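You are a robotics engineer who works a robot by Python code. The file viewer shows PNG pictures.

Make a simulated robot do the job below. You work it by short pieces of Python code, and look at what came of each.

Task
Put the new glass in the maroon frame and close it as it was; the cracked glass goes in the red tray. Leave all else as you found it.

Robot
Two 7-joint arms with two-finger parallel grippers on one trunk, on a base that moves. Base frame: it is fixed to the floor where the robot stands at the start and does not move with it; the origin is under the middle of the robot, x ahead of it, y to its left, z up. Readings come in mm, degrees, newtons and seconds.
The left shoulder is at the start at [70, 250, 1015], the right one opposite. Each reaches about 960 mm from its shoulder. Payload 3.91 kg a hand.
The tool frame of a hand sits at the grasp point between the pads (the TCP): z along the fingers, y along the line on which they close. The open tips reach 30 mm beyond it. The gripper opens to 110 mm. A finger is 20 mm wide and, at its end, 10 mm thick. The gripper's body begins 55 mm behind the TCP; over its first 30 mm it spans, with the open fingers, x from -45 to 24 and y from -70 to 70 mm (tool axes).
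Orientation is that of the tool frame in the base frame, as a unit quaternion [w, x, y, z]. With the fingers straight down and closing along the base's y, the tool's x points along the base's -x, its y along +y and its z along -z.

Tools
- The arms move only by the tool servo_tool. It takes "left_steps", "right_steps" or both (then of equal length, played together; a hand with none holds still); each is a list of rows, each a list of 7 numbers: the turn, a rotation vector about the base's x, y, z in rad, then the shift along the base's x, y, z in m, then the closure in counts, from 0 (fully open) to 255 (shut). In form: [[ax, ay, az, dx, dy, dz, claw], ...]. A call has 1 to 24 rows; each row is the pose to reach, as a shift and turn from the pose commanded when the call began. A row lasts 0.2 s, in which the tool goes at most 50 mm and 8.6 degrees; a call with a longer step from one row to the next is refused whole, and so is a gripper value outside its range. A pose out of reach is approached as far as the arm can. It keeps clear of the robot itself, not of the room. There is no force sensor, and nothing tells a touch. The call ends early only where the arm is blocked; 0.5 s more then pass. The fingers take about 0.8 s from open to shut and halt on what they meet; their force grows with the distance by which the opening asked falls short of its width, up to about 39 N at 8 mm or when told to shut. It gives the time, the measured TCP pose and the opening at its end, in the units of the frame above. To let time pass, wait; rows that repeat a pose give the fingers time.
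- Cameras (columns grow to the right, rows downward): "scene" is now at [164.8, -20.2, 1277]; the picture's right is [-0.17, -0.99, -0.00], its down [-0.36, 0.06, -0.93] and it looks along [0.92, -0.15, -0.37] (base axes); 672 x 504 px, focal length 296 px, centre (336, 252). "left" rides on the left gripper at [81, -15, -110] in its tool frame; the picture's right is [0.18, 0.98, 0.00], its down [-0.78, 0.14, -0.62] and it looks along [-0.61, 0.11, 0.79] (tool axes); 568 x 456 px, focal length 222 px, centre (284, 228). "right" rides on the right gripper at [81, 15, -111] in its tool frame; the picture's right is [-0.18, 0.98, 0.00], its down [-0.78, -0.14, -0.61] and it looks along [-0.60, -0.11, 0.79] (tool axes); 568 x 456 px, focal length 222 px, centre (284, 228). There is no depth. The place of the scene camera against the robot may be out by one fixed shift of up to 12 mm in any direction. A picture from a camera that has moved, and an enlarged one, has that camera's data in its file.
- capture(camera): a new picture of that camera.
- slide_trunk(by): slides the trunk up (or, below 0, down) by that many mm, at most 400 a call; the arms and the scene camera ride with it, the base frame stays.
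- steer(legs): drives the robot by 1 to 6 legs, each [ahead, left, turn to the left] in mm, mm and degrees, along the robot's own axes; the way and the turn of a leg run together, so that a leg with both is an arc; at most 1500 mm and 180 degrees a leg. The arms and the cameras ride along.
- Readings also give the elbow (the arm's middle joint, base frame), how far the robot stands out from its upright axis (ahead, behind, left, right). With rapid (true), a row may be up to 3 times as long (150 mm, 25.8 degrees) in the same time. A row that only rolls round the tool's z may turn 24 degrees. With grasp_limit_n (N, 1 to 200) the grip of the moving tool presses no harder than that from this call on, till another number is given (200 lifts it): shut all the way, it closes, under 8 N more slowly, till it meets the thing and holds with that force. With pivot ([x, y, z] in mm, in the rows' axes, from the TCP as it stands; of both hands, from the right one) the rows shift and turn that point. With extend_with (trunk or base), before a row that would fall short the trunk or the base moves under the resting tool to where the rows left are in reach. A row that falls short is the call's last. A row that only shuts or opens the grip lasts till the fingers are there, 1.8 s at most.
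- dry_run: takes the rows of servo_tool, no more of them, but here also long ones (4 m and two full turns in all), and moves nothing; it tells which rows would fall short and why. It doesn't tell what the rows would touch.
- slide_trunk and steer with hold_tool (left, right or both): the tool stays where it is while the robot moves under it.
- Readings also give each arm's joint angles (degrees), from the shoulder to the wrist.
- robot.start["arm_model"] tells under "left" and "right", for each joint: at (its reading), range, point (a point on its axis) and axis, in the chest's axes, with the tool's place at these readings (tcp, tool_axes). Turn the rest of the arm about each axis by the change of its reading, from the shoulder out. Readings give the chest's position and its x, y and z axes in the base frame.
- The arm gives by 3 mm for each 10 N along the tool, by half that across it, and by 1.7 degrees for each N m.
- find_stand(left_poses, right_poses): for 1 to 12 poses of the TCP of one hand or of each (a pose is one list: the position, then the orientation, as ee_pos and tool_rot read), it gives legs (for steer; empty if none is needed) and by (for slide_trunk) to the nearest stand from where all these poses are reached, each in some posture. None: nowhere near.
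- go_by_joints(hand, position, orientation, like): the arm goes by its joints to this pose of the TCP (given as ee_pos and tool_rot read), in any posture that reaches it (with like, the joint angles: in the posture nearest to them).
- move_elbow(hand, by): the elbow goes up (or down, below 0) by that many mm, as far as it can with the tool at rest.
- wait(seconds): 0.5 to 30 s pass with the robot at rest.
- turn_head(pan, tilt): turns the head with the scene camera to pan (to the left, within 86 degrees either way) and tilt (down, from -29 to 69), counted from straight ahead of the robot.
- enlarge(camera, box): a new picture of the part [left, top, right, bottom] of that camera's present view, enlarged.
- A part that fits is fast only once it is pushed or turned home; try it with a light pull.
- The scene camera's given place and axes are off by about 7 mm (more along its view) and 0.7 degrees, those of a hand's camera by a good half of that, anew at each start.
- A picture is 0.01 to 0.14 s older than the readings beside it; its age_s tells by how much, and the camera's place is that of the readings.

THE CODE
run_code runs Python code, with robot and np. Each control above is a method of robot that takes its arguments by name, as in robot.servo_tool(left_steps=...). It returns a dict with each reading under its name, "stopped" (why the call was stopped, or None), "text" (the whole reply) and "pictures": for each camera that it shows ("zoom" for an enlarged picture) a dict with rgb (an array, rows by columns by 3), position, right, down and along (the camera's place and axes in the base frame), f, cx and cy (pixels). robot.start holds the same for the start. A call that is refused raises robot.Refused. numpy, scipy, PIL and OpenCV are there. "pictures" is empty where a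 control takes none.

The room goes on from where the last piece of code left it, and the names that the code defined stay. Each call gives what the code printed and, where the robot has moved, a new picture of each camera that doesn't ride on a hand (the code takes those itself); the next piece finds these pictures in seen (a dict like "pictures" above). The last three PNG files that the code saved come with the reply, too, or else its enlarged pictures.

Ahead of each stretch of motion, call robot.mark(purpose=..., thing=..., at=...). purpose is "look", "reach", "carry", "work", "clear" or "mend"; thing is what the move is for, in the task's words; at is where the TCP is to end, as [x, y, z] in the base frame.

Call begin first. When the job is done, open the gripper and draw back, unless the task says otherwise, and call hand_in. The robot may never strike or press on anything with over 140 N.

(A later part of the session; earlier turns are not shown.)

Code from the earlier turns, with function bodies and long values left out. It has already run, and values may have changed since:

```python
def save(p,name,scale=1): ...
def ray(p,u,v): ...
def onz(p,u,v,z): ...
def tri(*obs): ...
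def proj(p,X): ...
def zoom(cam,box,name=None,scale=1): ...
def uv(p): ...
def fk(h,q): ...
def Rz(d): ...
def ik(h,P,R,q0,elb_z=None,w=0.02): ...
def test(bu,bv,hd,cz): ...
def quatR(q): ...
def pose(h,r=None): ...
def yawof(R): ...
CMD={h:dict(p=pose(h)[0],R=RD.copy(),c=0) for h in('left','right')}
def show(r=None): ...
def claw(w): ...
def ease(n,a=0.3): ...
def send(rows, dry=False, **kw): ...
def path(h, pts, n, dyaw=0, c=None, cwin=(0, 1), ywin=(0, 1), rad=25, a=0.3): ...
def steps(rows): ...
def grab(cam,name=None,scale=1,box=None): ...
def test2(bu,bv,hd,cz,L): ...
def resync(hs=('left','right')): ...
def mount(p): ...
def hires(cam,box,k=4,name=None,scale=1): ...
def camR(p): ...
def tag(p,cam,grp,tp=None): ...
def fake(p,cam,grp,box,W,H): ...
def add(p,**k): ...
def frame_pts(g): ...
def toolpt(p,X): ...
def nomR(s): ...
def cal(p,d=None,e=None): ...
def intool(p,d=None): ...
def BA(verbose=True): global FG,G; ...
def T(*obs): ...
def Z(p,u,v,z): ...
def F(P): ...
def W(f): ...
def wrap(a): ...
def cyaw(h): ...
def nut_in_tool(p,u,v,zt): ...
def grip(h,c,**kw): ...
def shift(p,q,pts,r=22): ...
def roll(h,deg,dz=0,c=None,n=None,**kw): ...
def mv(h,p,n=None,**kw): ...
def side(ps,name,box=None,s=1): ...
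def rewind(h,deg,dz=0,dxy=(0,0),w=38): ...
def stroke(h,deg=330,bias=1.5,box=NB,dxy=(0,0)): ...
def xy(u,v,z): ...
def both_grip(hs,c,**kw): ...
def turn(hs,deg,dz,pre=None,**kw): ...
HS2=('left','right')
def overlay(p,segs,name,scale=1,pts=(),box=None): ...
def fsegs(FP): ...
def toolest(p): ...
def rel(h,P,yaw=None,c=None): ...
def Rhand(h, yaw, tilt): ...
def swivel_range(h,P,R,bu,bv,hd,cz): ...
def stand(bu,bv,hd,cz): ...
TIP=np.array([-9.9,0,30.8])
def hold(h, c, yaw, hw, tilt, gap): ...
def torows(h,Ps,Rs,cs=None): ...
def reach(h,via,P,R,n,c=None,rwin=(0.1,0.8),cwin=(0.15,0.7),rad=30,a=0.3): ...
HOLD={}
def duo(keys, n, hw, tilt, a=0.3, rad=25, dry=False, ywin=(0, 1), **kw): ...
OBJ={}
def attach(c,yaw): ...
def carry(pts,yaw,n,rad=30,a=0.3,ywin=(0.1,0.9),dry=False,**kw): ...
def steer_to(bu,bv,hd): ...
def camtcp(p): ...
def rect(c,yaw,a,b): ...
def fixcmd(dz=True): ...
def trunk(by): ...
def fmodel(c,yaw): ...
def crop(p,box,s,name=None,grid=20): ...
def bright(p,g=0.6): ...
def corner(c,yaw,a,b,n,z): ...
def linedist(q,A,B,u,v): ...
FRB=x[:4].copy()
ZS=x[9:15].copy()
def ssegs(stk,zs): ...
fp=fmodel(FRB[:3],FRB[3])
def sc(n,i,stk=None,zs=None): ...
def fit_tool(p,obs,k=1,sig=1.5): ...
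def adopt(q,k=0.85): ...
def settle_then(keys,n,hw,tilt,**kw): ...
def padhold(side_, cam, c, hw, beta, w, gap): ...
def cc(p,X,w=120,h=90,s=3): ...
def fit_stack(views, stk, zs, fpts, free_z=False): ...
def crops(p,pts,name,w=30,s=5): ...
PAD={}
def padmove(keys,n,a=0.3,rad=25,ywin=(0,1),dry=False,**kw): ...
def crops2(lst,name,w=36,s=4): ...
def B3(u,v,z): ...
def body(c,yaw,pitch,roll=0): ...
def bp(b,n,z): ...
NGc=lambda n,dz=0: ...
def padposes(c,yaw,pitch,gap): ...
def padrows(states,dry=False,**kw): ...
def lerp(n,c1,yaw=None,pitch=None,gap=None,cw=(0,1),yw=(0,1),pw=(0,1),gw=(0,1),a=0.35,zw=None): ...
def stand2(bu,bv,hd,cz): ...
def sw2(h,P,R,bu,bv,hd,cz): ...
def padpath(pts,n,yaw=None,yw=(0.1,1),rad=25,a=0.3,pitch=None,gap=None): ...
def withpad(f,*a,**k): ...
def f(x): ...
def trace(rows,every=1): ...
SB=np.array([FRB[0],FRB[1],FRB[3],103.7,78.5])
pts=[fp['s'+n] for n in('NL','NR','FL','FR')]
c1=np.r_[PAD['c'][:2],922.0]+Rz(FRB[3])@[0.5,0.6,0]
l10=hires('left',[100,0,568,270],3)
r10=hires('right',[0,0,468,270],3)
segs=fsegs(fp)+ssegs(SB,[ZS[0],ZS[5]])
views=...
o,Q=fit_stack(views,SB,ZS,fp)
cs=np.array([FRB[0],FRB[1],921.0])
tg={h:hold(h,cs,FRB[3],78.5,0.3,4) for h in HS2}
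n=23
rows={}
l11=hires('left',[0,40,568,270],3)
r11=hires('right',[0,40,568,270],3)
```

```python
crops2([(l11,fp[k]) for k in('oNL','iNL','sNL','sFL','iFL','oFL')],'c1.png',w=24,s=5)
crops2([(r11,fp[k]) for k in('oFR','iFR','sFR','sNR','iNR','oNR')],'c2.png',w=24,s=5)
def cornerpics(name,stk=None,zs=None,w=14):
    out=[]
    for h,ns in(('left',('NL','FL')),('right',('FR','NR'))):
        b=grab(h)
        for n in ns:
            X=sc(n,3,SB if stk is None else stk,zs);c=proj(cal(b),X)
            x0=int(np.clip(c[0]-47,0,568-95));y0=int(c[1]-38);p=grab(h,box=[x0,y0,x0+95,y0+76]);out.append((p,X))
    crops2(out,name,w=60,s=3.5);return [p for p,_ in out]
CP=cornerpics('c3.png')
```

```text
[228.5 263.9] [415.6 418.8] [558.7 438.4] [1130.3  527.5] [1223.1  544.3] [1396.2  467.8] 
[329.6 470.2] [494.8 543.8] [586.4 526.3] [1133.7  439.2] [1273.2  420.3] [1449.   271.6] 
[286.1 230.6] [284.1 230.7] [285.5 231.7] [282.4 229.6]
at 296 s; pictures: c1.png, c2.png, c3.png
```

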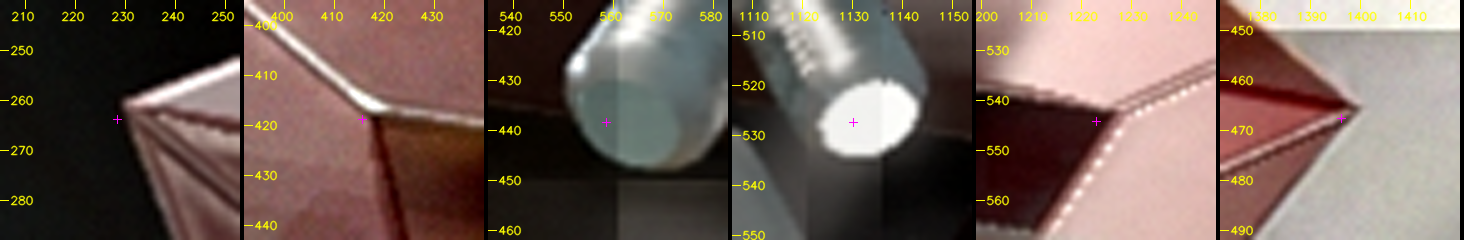

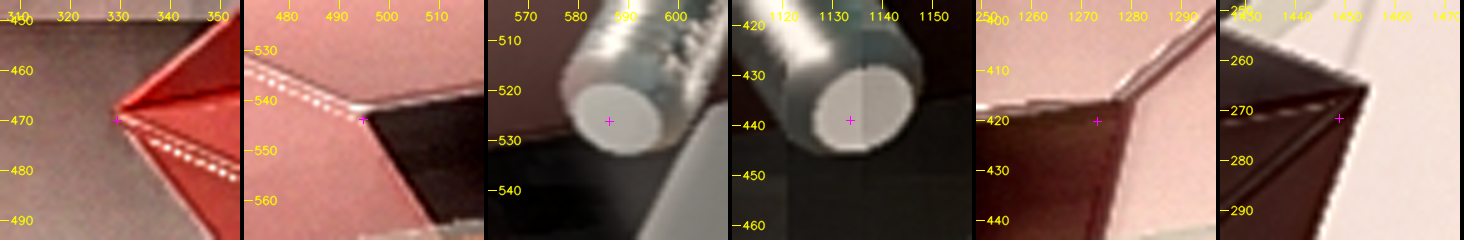

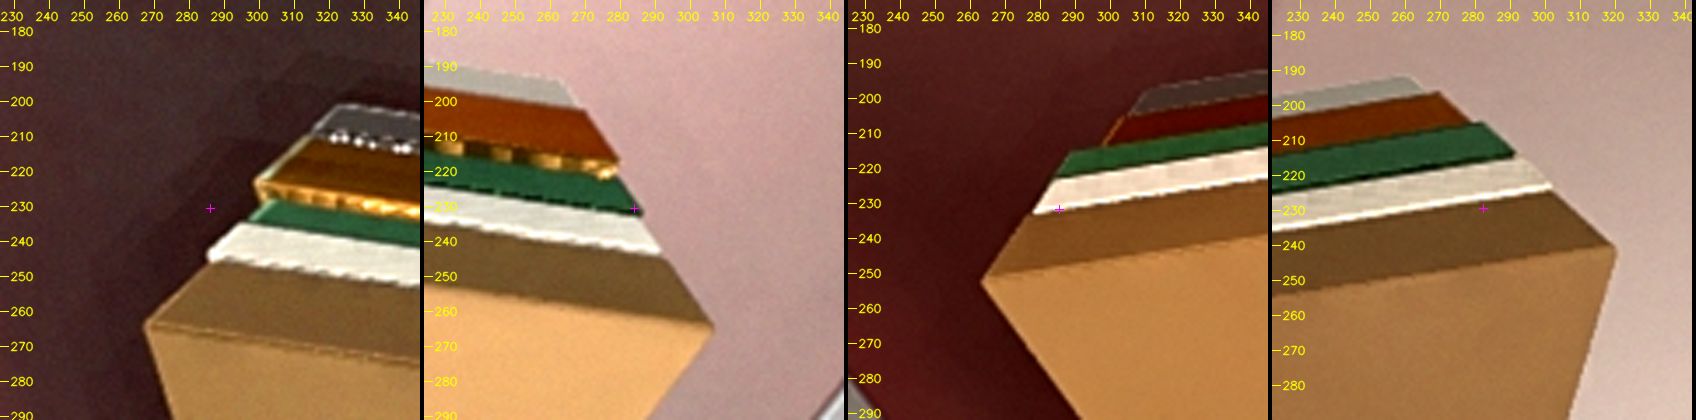

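```python
ql=fit_tool(l11,[(fp['oNL'],230,261),(fp['iNL'],417.5,417.5),(fp['sNL'],563,438.7),(fp['sFL'],1133.2,526.7),(fp['iFL'],1227,542),(fp['oFL'],1399.5,465.7)])
qr=fit_tool(r11,[(fp['oFR'],329,468.3),(fp['iFR'],495,542.5),(fp['sFR'],588,525.8),(fp['sNR'],1136.3,436.5),(fp['iNR'],1279,416),(fp['oNR'],1454.5,265.3)])
for q in(ql,qr):
    adopt(q,0.9)
    # flank positions relative to the frame
    print([ (Rz(-FRB[3])@(q['P']+q['Rt']@[-9.9,y,z]-[FRB[0],FRB[1],0])).round(2).tolist() for y in(-40,40) for z in(28,15)])
```

```text
left true-cmd [-0.85, -1.25, 0.13] [-0.39, -0.33, -0.12] max res px 1.5
right true-cmd [0.62, 0.76, -0.26] [0.1, -0.08, -0.41] max res px 1.5
[[-41.07, 81.39, 923.86], [-41.12, 81.57, 936.86], [38.93, 81.23, 924.16], [38.88, 81.4, 937.15]]
[[40.93, -82.19, 923.63], [40.9, -82.28, 936.63], [-39.07, -81.62, 923.48], [-39.1, -81.71, 936.48]]
at 296 s; pictures: none, as the robot has not moved
```

```python
HOLD.update(gap=3.2)
robot.mark(purpose='work',thing='stack of new glass, spacer, mat, print and back',at=hold('left',cs,FRB[3],78.5,0.2,-1.1)[0].tolist())
duo([(cs,float(FRB[3]),-1.1)],8,78.5,0.2);show()
CP=cornerpics('c3.png')
l12=hires('left',[40,100,500,230],3);r12=hires('right',[80,100,540,230],3)
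crops2([(l12,fp[k]) for k in('oNL','iNL','sNL','sFL','iFL','oFL')],'c1.png',w=24,s=5)
crops2([(r12,fp[k]) for k in('oFR','iFR','sFR','sNR','iNR','oNR')],'c2.png',w=24,s=5)
```

```text
t 297.9 stopped None base [137.3, 66.9, 9.7] chest z 1406.5
  left [520.2 344.2 951.7] err [ 0.2  0.4 -0.1] rot err [0.03, 0.03, 0.27] yaw -74.2 w 69.9 q [68, 48, -107, 117, 59, -68, -7] elb uv [ 527.  528. 1289.]
  right [566.8 174.4 953.5] err [-0.2 -1.   1.7] rot err [-0.19, -0.05, -0.05] yaw 105.5 w 69.3 q [34, 11, -66, 99, -144, 102, 154] elb uv [ 418. -309. 1083.]
[286.  229.3] [284.3 229.3] [282.2 230.6] [282.1 231.7] 
[97.7 59.5] [288.4 221.5] [433.6 238.5] [1015.6  334. ] [1108.2  355.1] [1284.   276.9] 
[ 76.8 271.9] [245.4 348.9] [337.4 327.9] [894.4 239.6] [1035.3  224.5] [1214.1   71.5]
at 298 s; pictures: scene, c3.png, c1.png, c2.png
```

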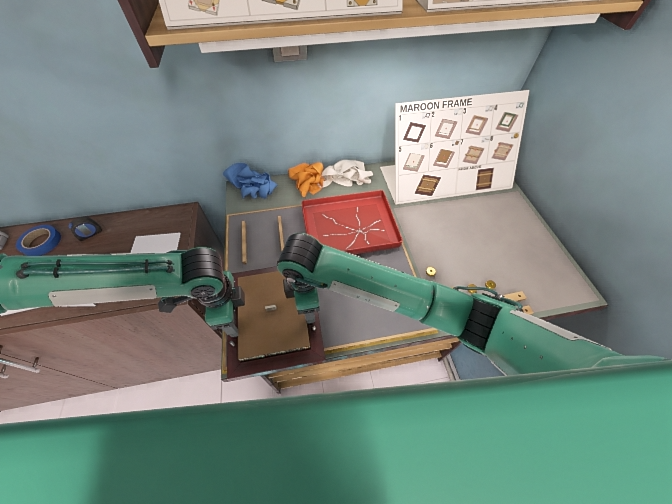

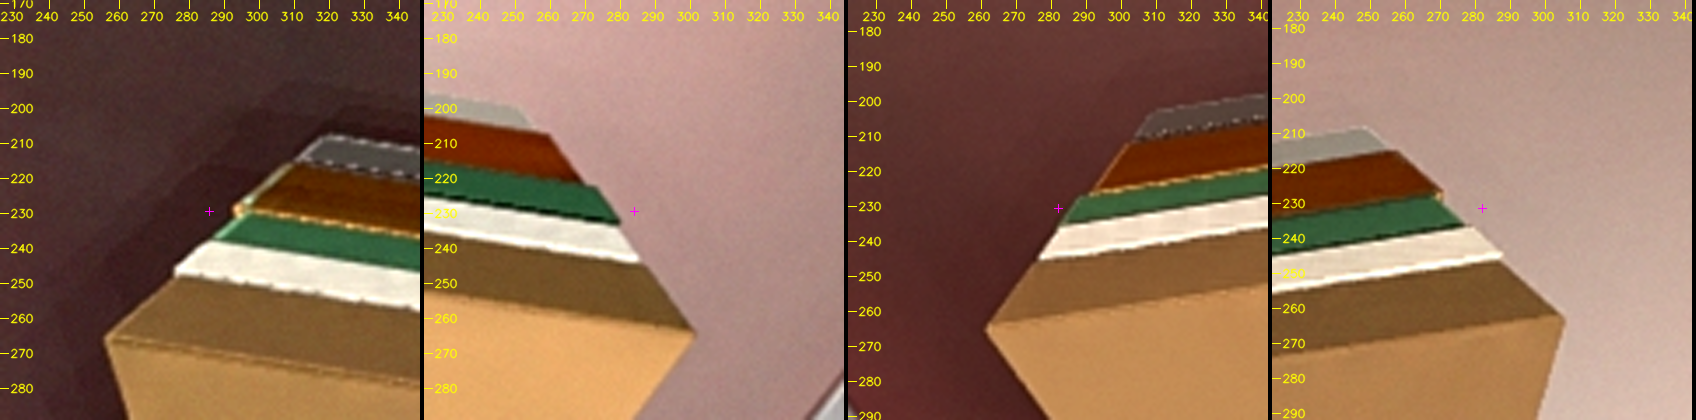

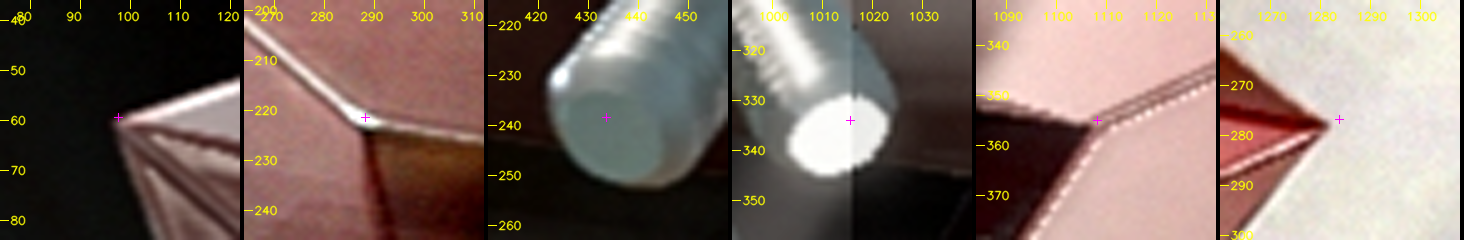

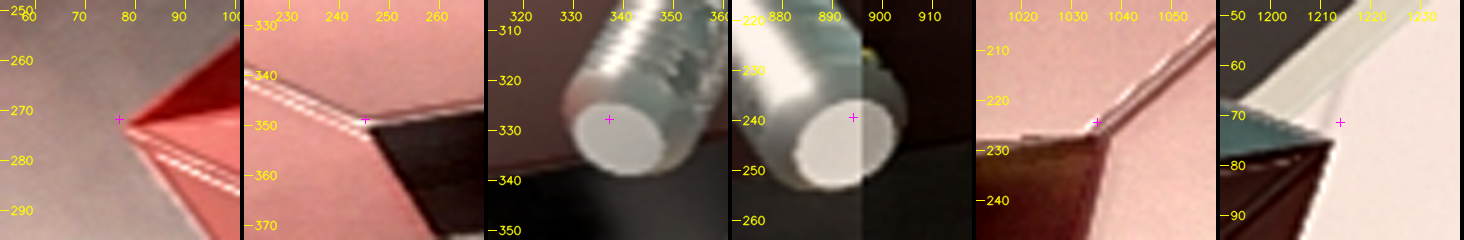

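```python
def conv(p,q,u,v): return (u-p['cx'])/p['f']*q['f']+q['cx'],(v-p['cy'])/p['f']*q['f']+q['cy']
views=[(l12,[('oNL',97.5,60.5),('iNL',287.8,224),('sNL',434.3,242.3),('sFL',1013.2,337),('iFL',1107.3,356),('oFL',1281.5,278)],
        [('NL',0,*conv(CP[0],l12,319.5,207.5)),('NL',5,*conv(CP[0],l12,255.5,265.5)),('FL',0,*conv(CP[1],l12,250,198.7)),('FL',5,*conv(CP[1],l12,301.5,264.5))]),
       (r12,[('oFR',77.5,273.7),('iFR',246,350.7),('sFR',339,331.7),('sNR',892.8,244.3),('iNR',1037,227.5),('oNR',1212.5,75.3)],
        [('FR',0,*conv(CP[2],r12,310,202.5)),('FR',5,*conv(CP[2],r12,261.3,265.5)),('NR',0,*conv(CP[3],r12,249,208)),('NR',5,*conv(CP[3],r12,305.7,263.5))])]
o,Q=fit_stack(views,SB,ZS,fp,free_z=True)
print('offset in frame axes',(Rz(-FRB[3])@np.r_[o[:2]-FRB[:2],0]).round(2).tolist(),'yaw',o[2]-FRB[3])
for q,(p,fo,so) in zip(Q,views):
    print([(n,(Rz(-FRB[3])@(onz(q,u,v,fp[n][2])-[FRB[0],FRB[1],0]))[:2].round(2).tolist()) for n,u,v in fo if n[0]=='i'])
    print([(n,k,(Rz(-FRB[3])@(onz(q,u,v,ZS[k])-[FRB[0],FRB[1],0]))[:2].round(2).tolist()) for n,k,u,v in so])
for nm in('NL','FR'):
    h='left' if nm=='NL' else 'right'
    print(h,sw2(h,uv(np.r_[fp['s'+nm][:2],946]),Rhand(h,0,0),150,28,-5.6,1406))
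```

```text
rms 0.58 stack [543.56, 259.36, 15.68, -0.18]
  left [-0.0, 1.11, -0.05] [-0.03, -0.1, 0.21]
  right [0.4, -1.35, 0.31] [-0.03, -0.13, 0.03]
offset in frame axes [-0.02, -0.24, 0.0] yaw 0.10816352915734839
[('iNL', [-104.31, 79.35]), ('iFL', [104.36, 79.74])]
[('NL', 0, [-103.72, 78.29]), ('NL', 5, [-103.73, 77.93]), ('FL', 0, [102.78, 78.58]), ('FL', 5, [103.72, 78.29])]
[('iFR', [104.23, -79.62]), ('iNR', [-104.76, -79.5])]
[('FR', 0, [103.09, -78.74]), ('FR', 5, [104.05, -78.38]), ('NR', 0, [-103.45, -79.12]), ('NR', 5, [-103.3, -78.76])]
left (1080, 1380, [88, 38, -140, 123, 55, -51, 15])
right (1080, 1260, [69, 11, -104, 87, -111, 72, 166])
at 298 s; pictures: none, as the robot has not moved
```

```python
STK2=o.copy()
SG={'left':'NL','right':'FR'}
tg={h:(np.r_[fp['s'+SG[h]][:2],946.3],Rhand(h,FRB[3],0)) for h in HS2}
n=18;rows={}
for h,s in(('left',1),('right',-1)):
    ov=Rz(FRB[3])@[0,s,0.]
    rows[h]=reach(h,[CMD[h]['p']+6*ov,CMD[h]['p']+7*ov+[0,0,25],tg[h][0]+[0,0,30]],*tg[h],n,c=claw(26),rwin=(0.2,0.7),cwin=(0.1,0.55),rad=10,a=0.3)
print([steps(rows[h]) for h in HS2]);print(send(rows,dry=True));trace(rows)
```

```text
[(np.float64(9.0), np.float64(0.0)), (np.float64(9.0), np.float64(0.0))]
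every row is in reach
0 l [[547, 195, 921], [557, 195, 921], [627, 195, 921], [637, 195, 921]] r [[638, 19, 921], [628, 19, 921], [558, 19, 921], [548, 19, 921]]
1 l [[547, 197, 921], [557, 197, 921], [627, 198, 921], [637, 198, 921]] r [[638, 17, 921], [628, 16, 921], [558, 16, 921], [548, 16, 921]]
2 l [[547, 200, 924], [557, 200, 924], [627, 200, 924], [637, 200, 924]] r [[638, 14, 924], [628, 14, 924], [558, 14, 924], [548, 14, 924]]
3 l [[548, 200, 930], [558, 200, 930], [626, 201, 930], [636, 201, 930]] r [[637, 14, 930], [627, 13, 930], [559, 13, 930], [549, 13, 930]]
4 l [[551, 201, 938], [561, 201, 938], [623, 201, 938], [633, 201, 938]] r [[634, 13, 938], [624, 13, 938], [562, 13, 938], [552, 13, 938]]
5 l [[551, 201, 945], [561, 201, 945], [615, 201, 945], [625, 201, 945]] r [[635, 13, 945], [625, 13, 945], [571, 13, 945], [561, 13, 945]]
6 l [[546, 201, 946], [556, 201, 946], [602, 201, 946], [612, 201, 946]] r [[640, 13, 946], [630, 13, 946], [583, 13, 946], [573, 12, 946]]
7 l [[541, 201, 946], [551, 201, 946], [589, 201, 946], [599, 201, 946]] r [[645, 13, 946], [635, 13, 946], [596, 12, 946], [586, 12, 946]]
8 l [[535, 201, 946], [545, 201, 946], [576, 201, 946], [586, 201, 946]] r [[650, 13, 946], [640, 13, 946], [609, 12, 946], [599, 12, 946]]
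9 l [[529, 201, 946], [539, 201, 946], [565, 201, 946], [575, 202, 946]] r [[657, 13, 946], [647, 13, 946], [621, 12, 946], [611, 12, 946]]
10 l [[520, 201, 946], [530, 201, 946], [556, 201, 946], [566, 202, 946]] r [[666, 13, 946], [656, 13, 946], [630, 12, 946], [620, 12, 946]]
11 l [[511, 201, 944], [521, 201, 944], [547, 202, 944], [557, 202, 944]] r [[674, 13, 944], [664, 13, 944], [638, 12, 944], [628, 12, 944]]
12 l [[507, 201, 936], [517, 201, 936], [543, 202, 936], [553, 202, 936]] r [[678, 13, 936], [668, 13, 936], [642, 12, 936], [632, 12, 936]]
13 l [[507, 201, 929], [517, 201, 929], [543, 202, 929], [553, 202, 929]] r [[678, 13, 929], [668, 13, 929], [642, 12, 929], [632, 12, 929]]
14 l [[507, 201, 923], [517, 201, 923], [543, 202, 923], [553, 202, 923]] r [[678, 13, 923], [668, 13, 923], [642, 12, 923], [632, 12, 923]]
15 l [[507, 201, 919], [517, 201, 919], [543, 202, 919], [553, 202, 919]] r [[678, 13, 919], [668, 13, 919], [642, 12, 919], [632, 12, 919]]
16 l [[507, 201, 916], [517, 201, 916], [543, 202, 916], [553, 202, 916]] r [[678, 13, 916], [668, 13, 916], [642, 12, 916], [632, 12, 916]]
17 l [[507, 201, 916], [517, 201, 916], [543, 202, 916], [553, 202, 916]] r [[678, 13, 915], [668, 13, 915], [642, 12, 915], [632, 12, 915]]
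at 298 s; pictures: scene
```

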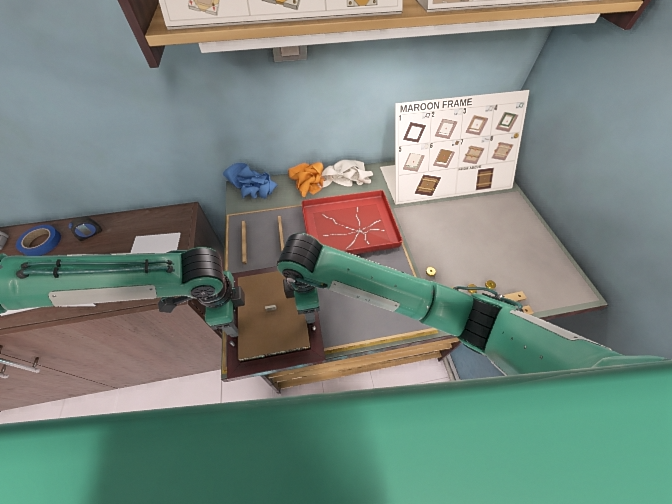

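```python
robot.mark(purpose='reach',thing='maroon frame',at=tg['left'][0].tolist())
send(rows);show();HOLD.clear()
l13=hires('left',[100,100,568,250],3);r13=hires('right',[100,100,568,250],3)
crops2([(l13,fp[k]) for k in('oNL','iNL','sNL','sFL','iFL','oFL')],'c1.png',w=24,s=5)
crops2([(r13,fp[k]) for k in('oFR','iFR','sFR','sNR','iNR','oNR')],'c2.png',w=24,s=5)
save({'rgb':np.vstack([bright(l13)['rgb'],bright(r13)['rgb']])},'h.png')
```

```text
t 301.8 stopped None base [137.3, 66.9, 9.7] chest z 1405.6
  left [458.6 334.3 947. ] err [0.2 0.  0.7] rot err [-0.32, -0.04, 0.27] yaw -74.2 w 25.8 q [64, 51, -110, 125, 51, -69, 0] elb uv [ 510.  542. 1282.]
  right [627.7 186.  947.4] err [-0.9  1.1  1.1] rot err [-0.0, 0.0, 0.11] yaw 105.7 w 26.2 q [39, 9, -64, 89, -142, 98, 148] elb uv [ 444. -295. 1101.]
[229.8 157.8] [370.6 299.7] [552. 329.] [1079.7  412.1] [1125.8  418.7] [1311.4  349.4] 
[246.3 266.5] [402.3 347.1] [547.5 324.6] [1161.3  231.2] [1259.   216.9] [1491.9   54.9]
at 302 s; pictures: scene, c1.png, c2.png, h.png
```

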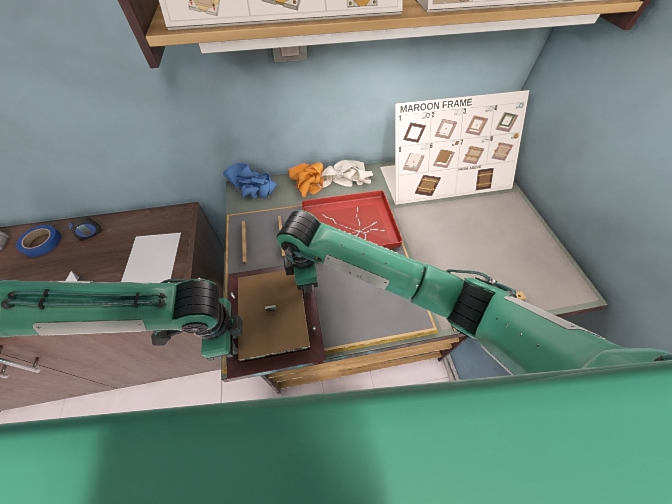

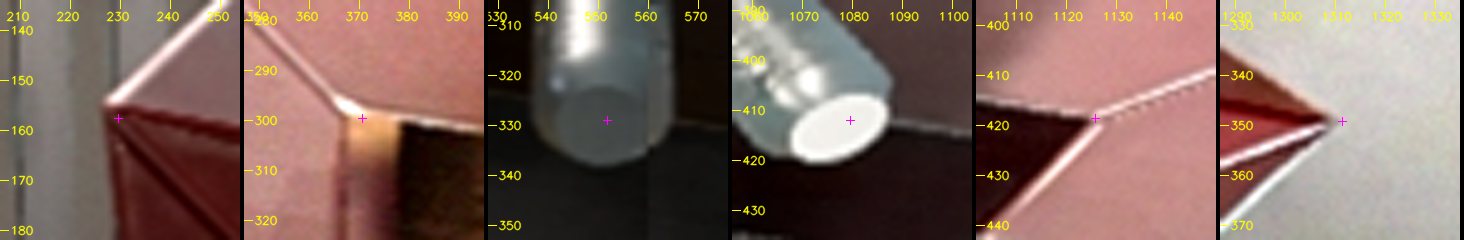

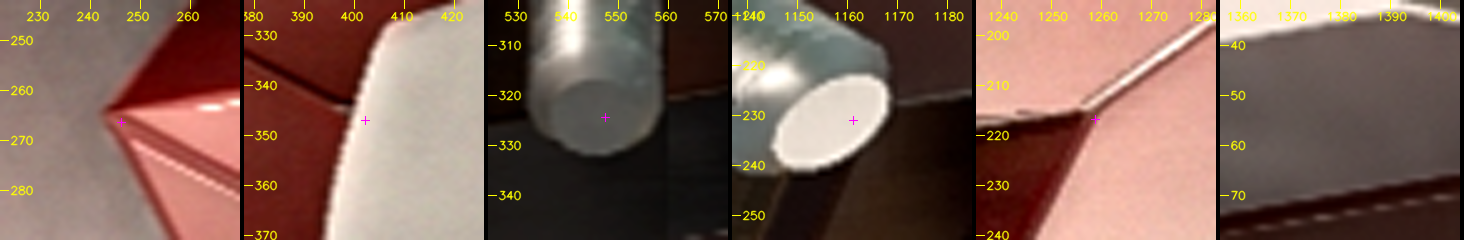

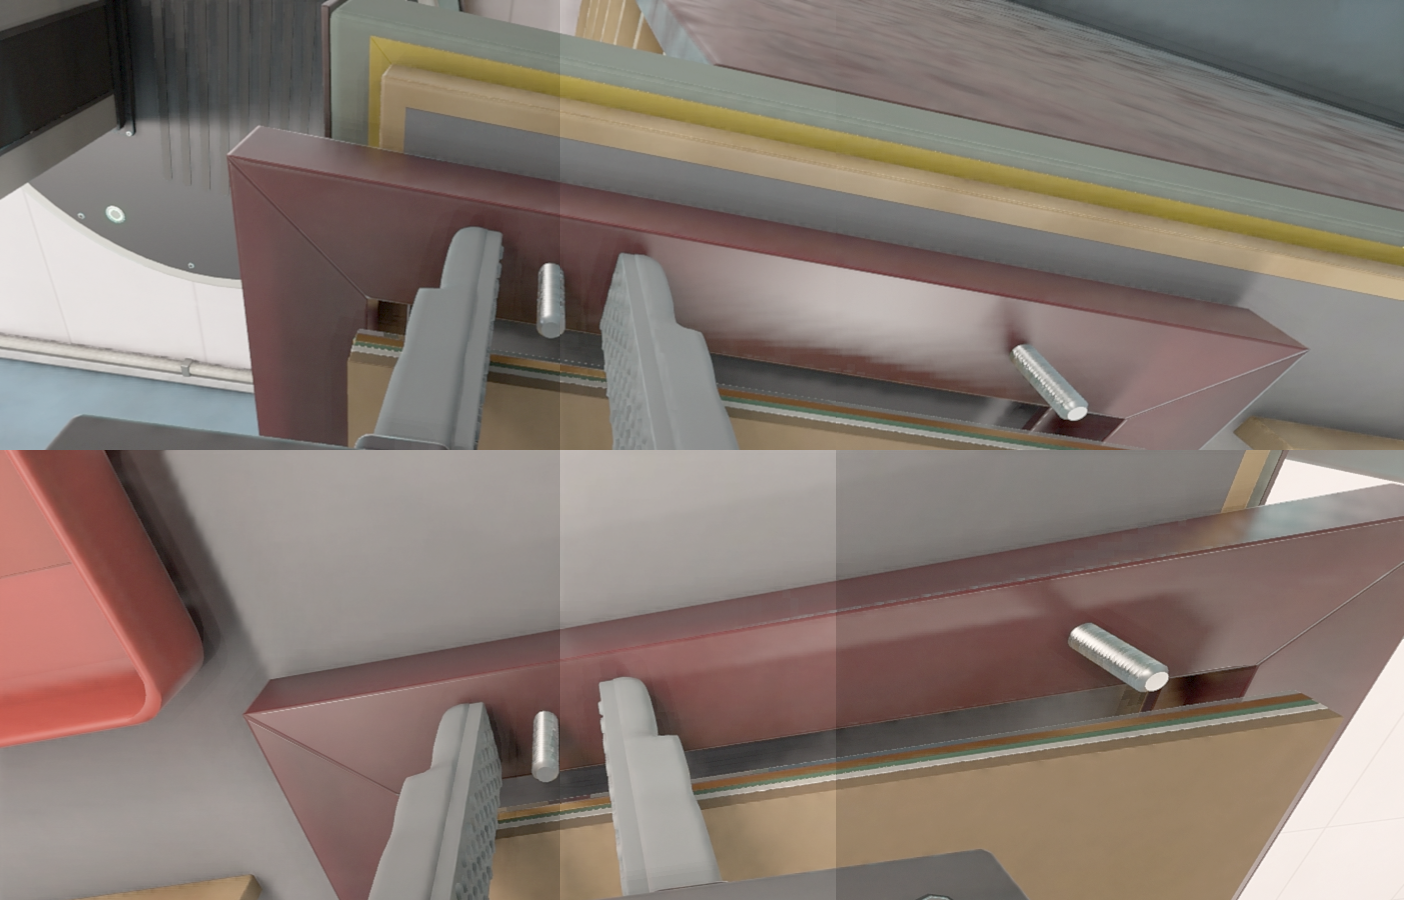

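```python
ql=fit_tool(l13,[(fp['oNL'],227,155.3),(fp['iNL'],367.5,298.7),(fp['sNL'],550.7,330),(fp['sFL'],1077.3,413.8),(fp['iFL'],1126,419.5),(fp['oFL'],1308.7,349.7)])
qr=fit_tool(r13,[(fp['oFR'],242.7,264.3),(fp['sFR'],546,324.3),(fp['sNR'],1156.7,231.5),(fp['iNR'],1257.7,215.5)])
for q in(ql,qr):
    h=q['cam'];s=fp['s'+SG[h]]
    print(h,'stud top in tool',(q['Rt'].T@(s-q['P'])).round(2).tolist(),'base',(q['Rt'].T@(s-[0,0,21]-q['P'])).round(2).tolist())
```

```text
left true-cmd [0.97, -0.0, -0.05] [-0.22, -0.12, 0.34] max res px 1.9
right true-cmd [-0.76, 0.41, 0.38] [0.1, 0.0, 0.1] max res px 1.6
left stud top in tool [0.31, -0.95, 9.54] base [0.4, -0.97, 30.54]
right stud top in tool [0.62, -0.61, 9.97] base [0.65, -0.6, 30.97]
at 302 s; pictures: none, as the robot has not moved
```

```python
for q in(ql,qr): adopt(q,1.0)
rows={h:torows(h,[tg[h][0]]*2,[tg[h][1]]*2,[claw(18),claw(11)]) for h in HS2}
send(rows);both_grip(HS2,255,grasp_limit_n=200);show()
attach(np.array([FRB[0],FRB[1],FRB[2]]),float(FRB[3]))
robot.mark(purpose='carry',thing='maroon frame',at=(CMD['left']['p']+[0,0,9]).tolist())
carry([OBJ['c']+[0,0,9]],OBJ['yaw'],4);show()
def look_frame(dz,tag=''):
    f9=fmodel([OBJ['c'][0],OBJ['c'][1],OBJ['c'][2]+dz],OBJ['yaw'])
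    l=hires('left',[100,100,568,270],3);r=hires('right',[100,100,568,270],3)
    return f9,l,r
f9,l14,r14=look_frame(-0.5)
crops2([(l14,f9[k]) for k in('oNL','iNL','sFL','iFL','oFL')]+[(l14,sc('NL',3,STK2,ZS)),(l14,sc('FL',3,STK2,ZS))],'c1.png',w=24,s=5)
crops2([(r14,f9[k]) for k in('oFR','sNR','iNR')]+[(r14,sc('NR',3,STK2,ZS)),(r14,f9['iFR']),(r14,sc('FR',3,STK2,ZS))],'c2.png',w=24,s=5)
save({'rgb':np.vstack([bright(l14)['rgb'],bright(r14)['rgb']])},'h.png')
```

```text
t 303.3 stopped None base [137.3, 66.9, 9.7] chest z 1405.5
  left [458.4 334.6 947. ] err [-0.   0.3  0.7] rot err [-0.41, 0.03, -0.21] yaw -74.6 w 4.8 q [64, 51, -110, 125, 51, -69, 0] elb uv [ 510.  542. 1282.]
  right [628.5 183.9 946.2] err [-0.1 -1.  -0.1] rot err [-0.25, 0.05, 0.11] yaw 105.7 w 5.0 q [39, 9, -64, 89, -142, 98, 148] elb uv [ 444. -295. 1101.]
t 304.5 stopped None base [137.3, 66.9, 9.7] chest z 1405.5
  left [457.1 334.5 956.1] err [-1.3  0.2  0.8] rot err [-0.5, 0.09, -0.21] yaw -74.6 w 4.8 q [64, 51, -109, 126, 52, -70, 0] elb uv [ 510.  543. 1284.]
  right [628.3 184.7 956.1] err [-0.3 -0.2  0.8] rot err [-0.25, 0.05, 0.11] yaw 105.7 w 5.0 q [39, 9, -64, 90, -141, 100, 148] elb uv [ 445. -294. 1101.]
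[234.3 160.8] [374.6 301. ] [1083.7  410.5] [1130.6  416.8] [1317.5  346.7] [367.8 326.7] [1148.8  441.8] 
[247.7 268.3] [1159.2  232.6] [1256.4  218.3] [1286.5  238.2] [403.2 348.6] [399.6 371.8]
at 305 s; pictures: scene, c1.png, c2.png, h.png
```

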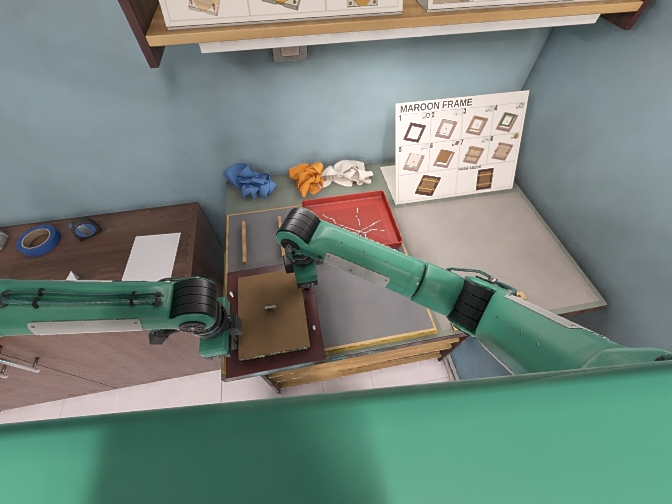

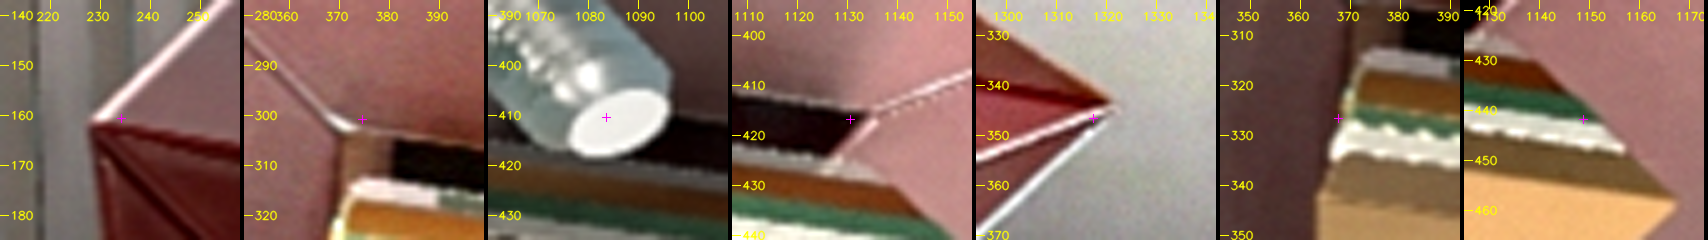

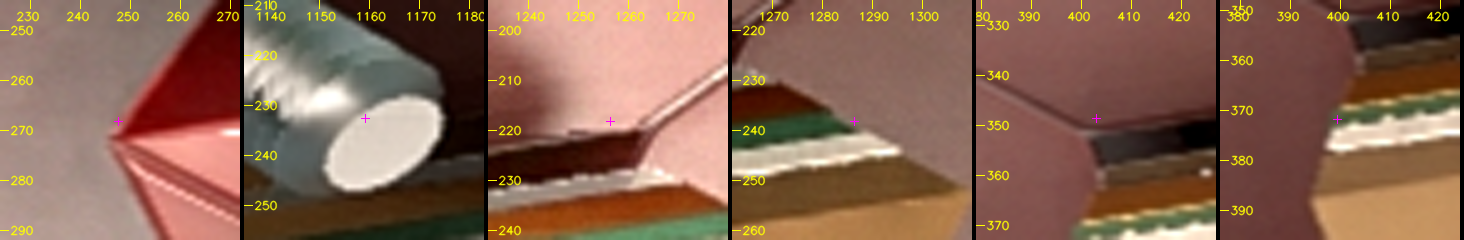

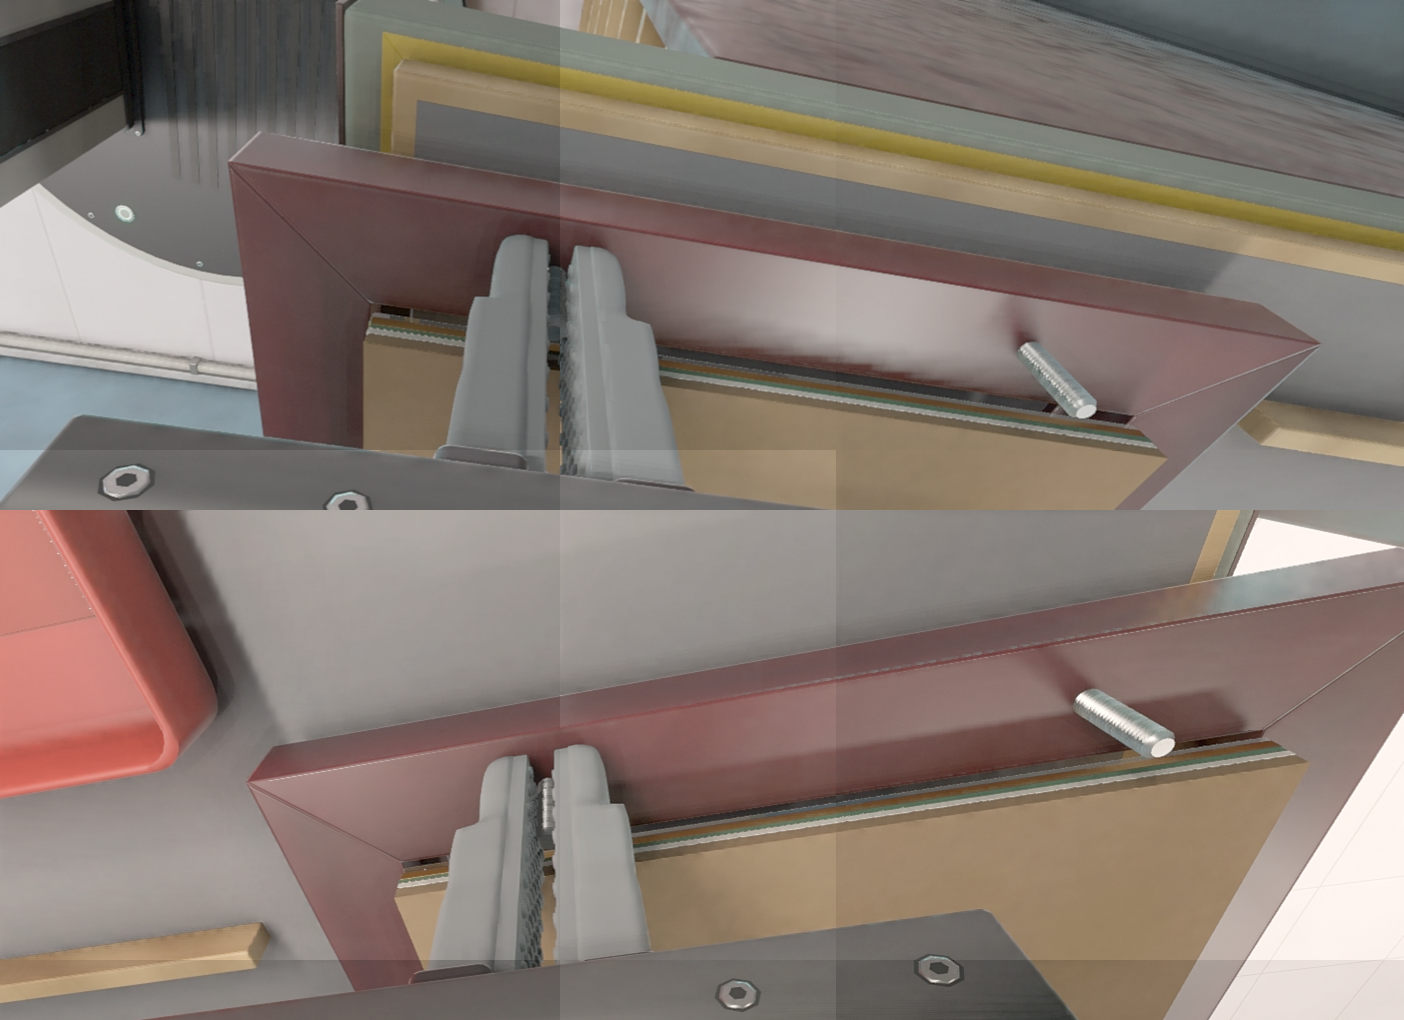

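```python
views=[(l14,[('oNL',228,161.7),('iNL',370.7,303.3),('sFL',1086,411.5),('iFL',1135,415.7),('oFL',1321.3,344)],[('NL',0,373,312.3),('NL',5,363,343),('FL',5,1168,459),('FL',0,1134,425.5)]),
       (r14,[('oFR',246,271.7),('sNR',1162.7,237.5),('iNR',1262.7,220),('iFR',400.5,351)],[('NR',0,1268,227.7),('NR',5,1309,251.7),('FR',5,394,389),('FR',0,403.5,359.3)])]
o,Q=fit_stack(views,STK2,ZS,f9,free_z=True)
print('offset in frame axes',(Rz(-FRB[3])@np.r_[o[:2]-FRB[:2],0]).round(2).tolist(),'yaw',o[2]-FRB[3])
for q,(p,fo,so) in zip(Q,views):
    print([(n,(Rz(-FRB[3])@(onz(q,u,v,f9[n][2])-[FRB[0],FRB[1],0]))[:2].round(2).tolist()) for n,u,v in fo if n[0]=='i'])
    print([(n,k,(Rz(-FRB[3])@(onz(q,u,v,ZS[k])-[FRB[0],FRB[1],0]))[:2].round(2).tolist()) for n,k,u,v in so])
```

```text
rms 0.79 stack [543.99, 259.3, 15.55, -0.33]
  left [0.34, -0.0, -1.02] [-0.33, -0.07, -0.36]
  right [0.02, -0.49, -1.21] [-0.04, -0.0, -0.07]
offset in frame axes [0.38, -0.41, 0.0] yaw -0.020747076872671855
[('iNL', [-104.38, 79.26]), ('iFL', [104.46, 79.79])]
[('NL', 0, [-103.25, 78.56]), ('NL', 5, [-102.91, 78.21]), ('FL', 5, [104.22, 77.85]), ('FL', 0, [103.26, 78.33])]
[('iNR', [-104.47, -79.55]), ('iFR', [104.63, -79.89])]
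[('NR', 0, [-103.76, -79.0]), ('NR', 5, [-102.11, -79.48]), ('FR', 5, [103.94, -78.77]), ('FR', 0, [103.63, -78.92])]
at 305 s; pictures: none, as the robot has not moved
```

```python
d=Rz(FRB[3])@[0.25,-0.35,0]
sa=hires('scene',[215,265,335,385],6)
robot.mark(purpose='work',thing='maroon frame',at=(CMD['left']['p']+[0,0,7]).tolist())
carry([OBJ['c']+d+[0,0,0.6],OBJ['c']+d+[0,0,7]],OBJ['yaw'],8,rad=0.5);show()
f10,l15,r15=look_frame(-0.5);sb=hires('scene',[215,265,335,385],6)
crops2([(l15,f10['iNL']),(l15,f10['iFL']),(r15,f10['iFR']),(r15,f10['iNR'])],'c1.png',w=40,s=5)
save({'rgb':np.vstack([bright(l15)['rgb'],bright(r15)['rgb']])},'h.png')
side([sa,sb],'s.png');print(shift(sa,sb,[(335,252)],r=40))
```

```text
t 306.3 stopped None base [137.3, 66.9, 9.7] chest z 1405.5
  left [458.7 335.1 961.1] err [-0.   1.1 -1.2] rot err [-0.5, 0.09, -0.21] yaw -74.6 w 4.8 q [65, 52, -109, 126, 53, -70, 0] elb uv [ 510.  548. 1290.]
  right [629.5 182.9 961.1] err [ 0.5 -1.7 -1.2] rot err [-0.25, 0.05, 0.11] yaw 105.7 w 5.0 q [39, 9, -64, 90, -141, 100, 148] elb uv [ 452. -297. 1103.]
[372.2 302.2] [1131.2  418.6] [404.1 350.6] [1257.9  220.7] 
[(0, 0, 1.0)]
at 306 s; pictures: scene, c1.png, h.png, s.png
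```

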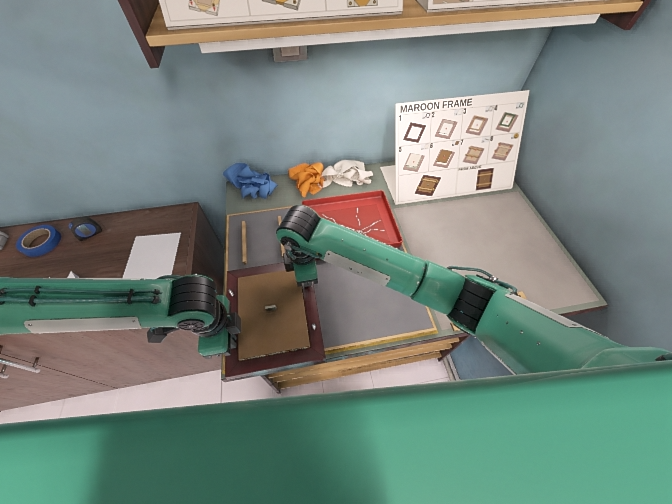

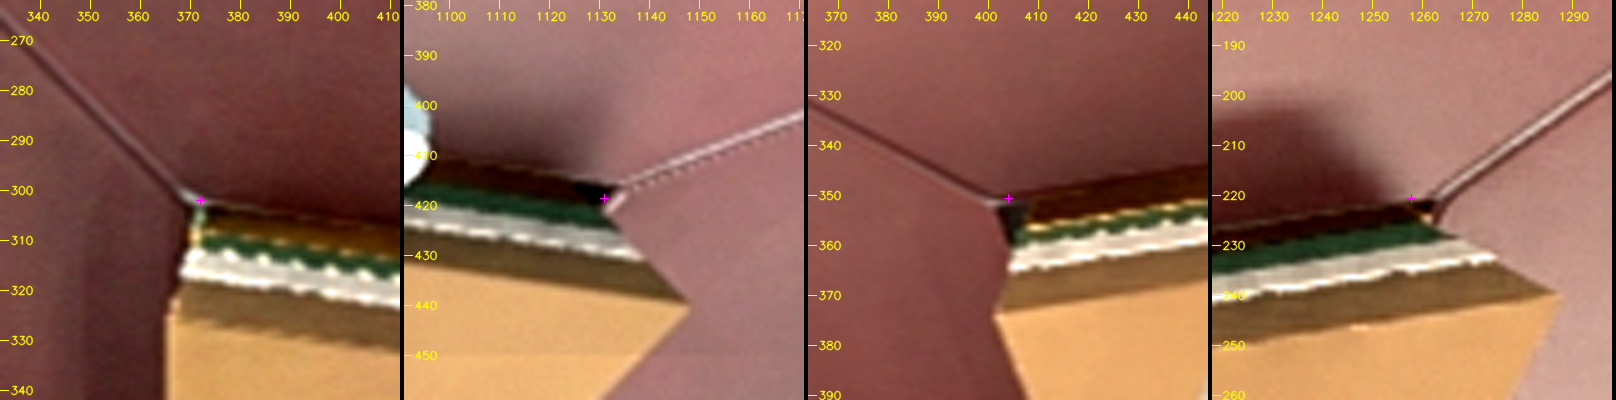

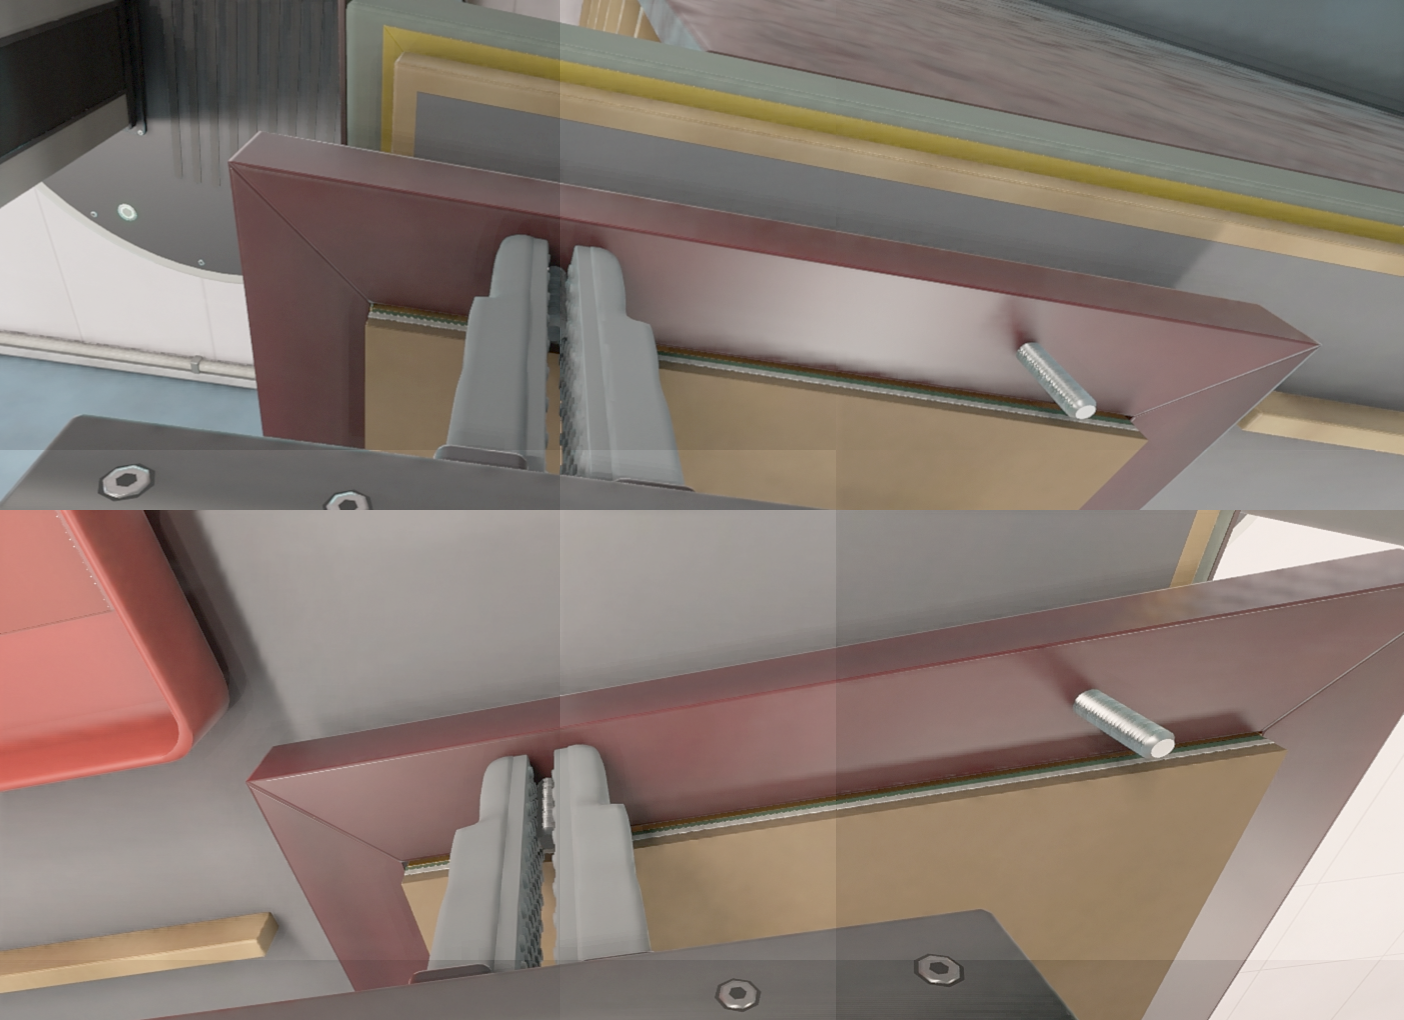

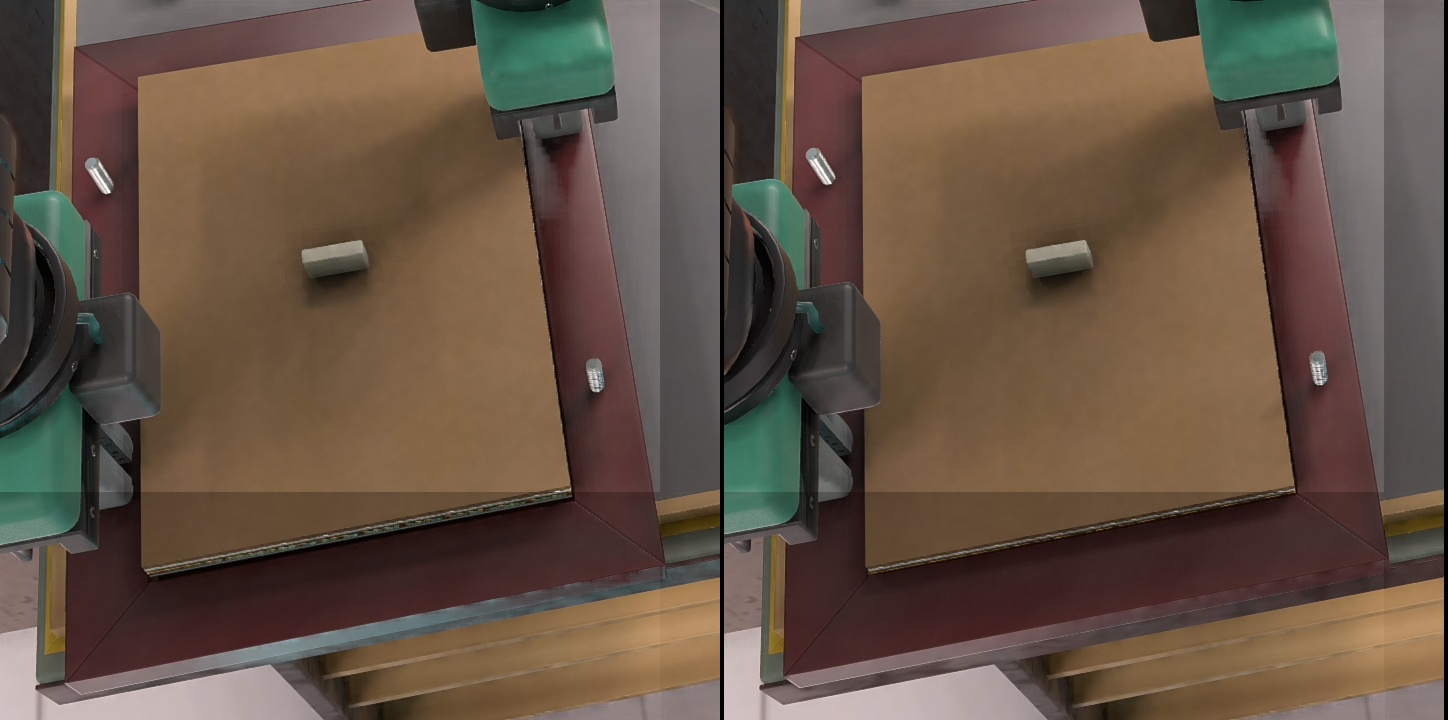

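```python
robot.mark(purpose='work',thing='maroon frame',at=(CMD['left']['p']+[0,0,13]).tolist())
carry([OBJ['c']+[0,0,13]],OBJ['yaw'],11);show()
f10,l16,r16=look_frame(-1);sc_=hires('scene',[215,265,335,385],6)
crops2([(l16,f10['iNL']),(l16,f10['iFL']),(r16,f10['iFR']),(r16,f10['iNR'])],'c1.png',w=40,s=5)
save({'rgb':np.vstack([bright(l16)['rgb'],bright(r16)['rgb']])},'h.png')
side([sb,sc_],'s.png');print(shift(sb,sc_,[(335,252)],r=40),OBJ['c'])
```

```text
t 308.7 stopped None base [137.3, 66.9, 9.7] chest z 1404.9
  left [458.1 334.6 974.1] err [-0.6  0.6 -1.2] rot err [-0.5, 0.09, -0.21] yaw -74.6 w 4.8 q [66, 52, -108, 128, 54, -71, 0] elb uv [ 505.  552. 1293.]
  right [630.7 183.3 975.2] err [ 1.7 -1.3 -0.1] rot err [-0.25, 0.05, 0.11] yaw 105.7 w 5.0 q [40, 9, -63, 91, -140, 102, 149] elb uv [ 454. -296. 1107.]
[373.9 300.6] [1130.6  416.6] [405.4 349. ] [1258.7  218.8] 
[(-2, -3, 0.98)] [543.8 259.3 921.3]
at 309 s; pictures: scene, c1.png, h.png, s.png
```

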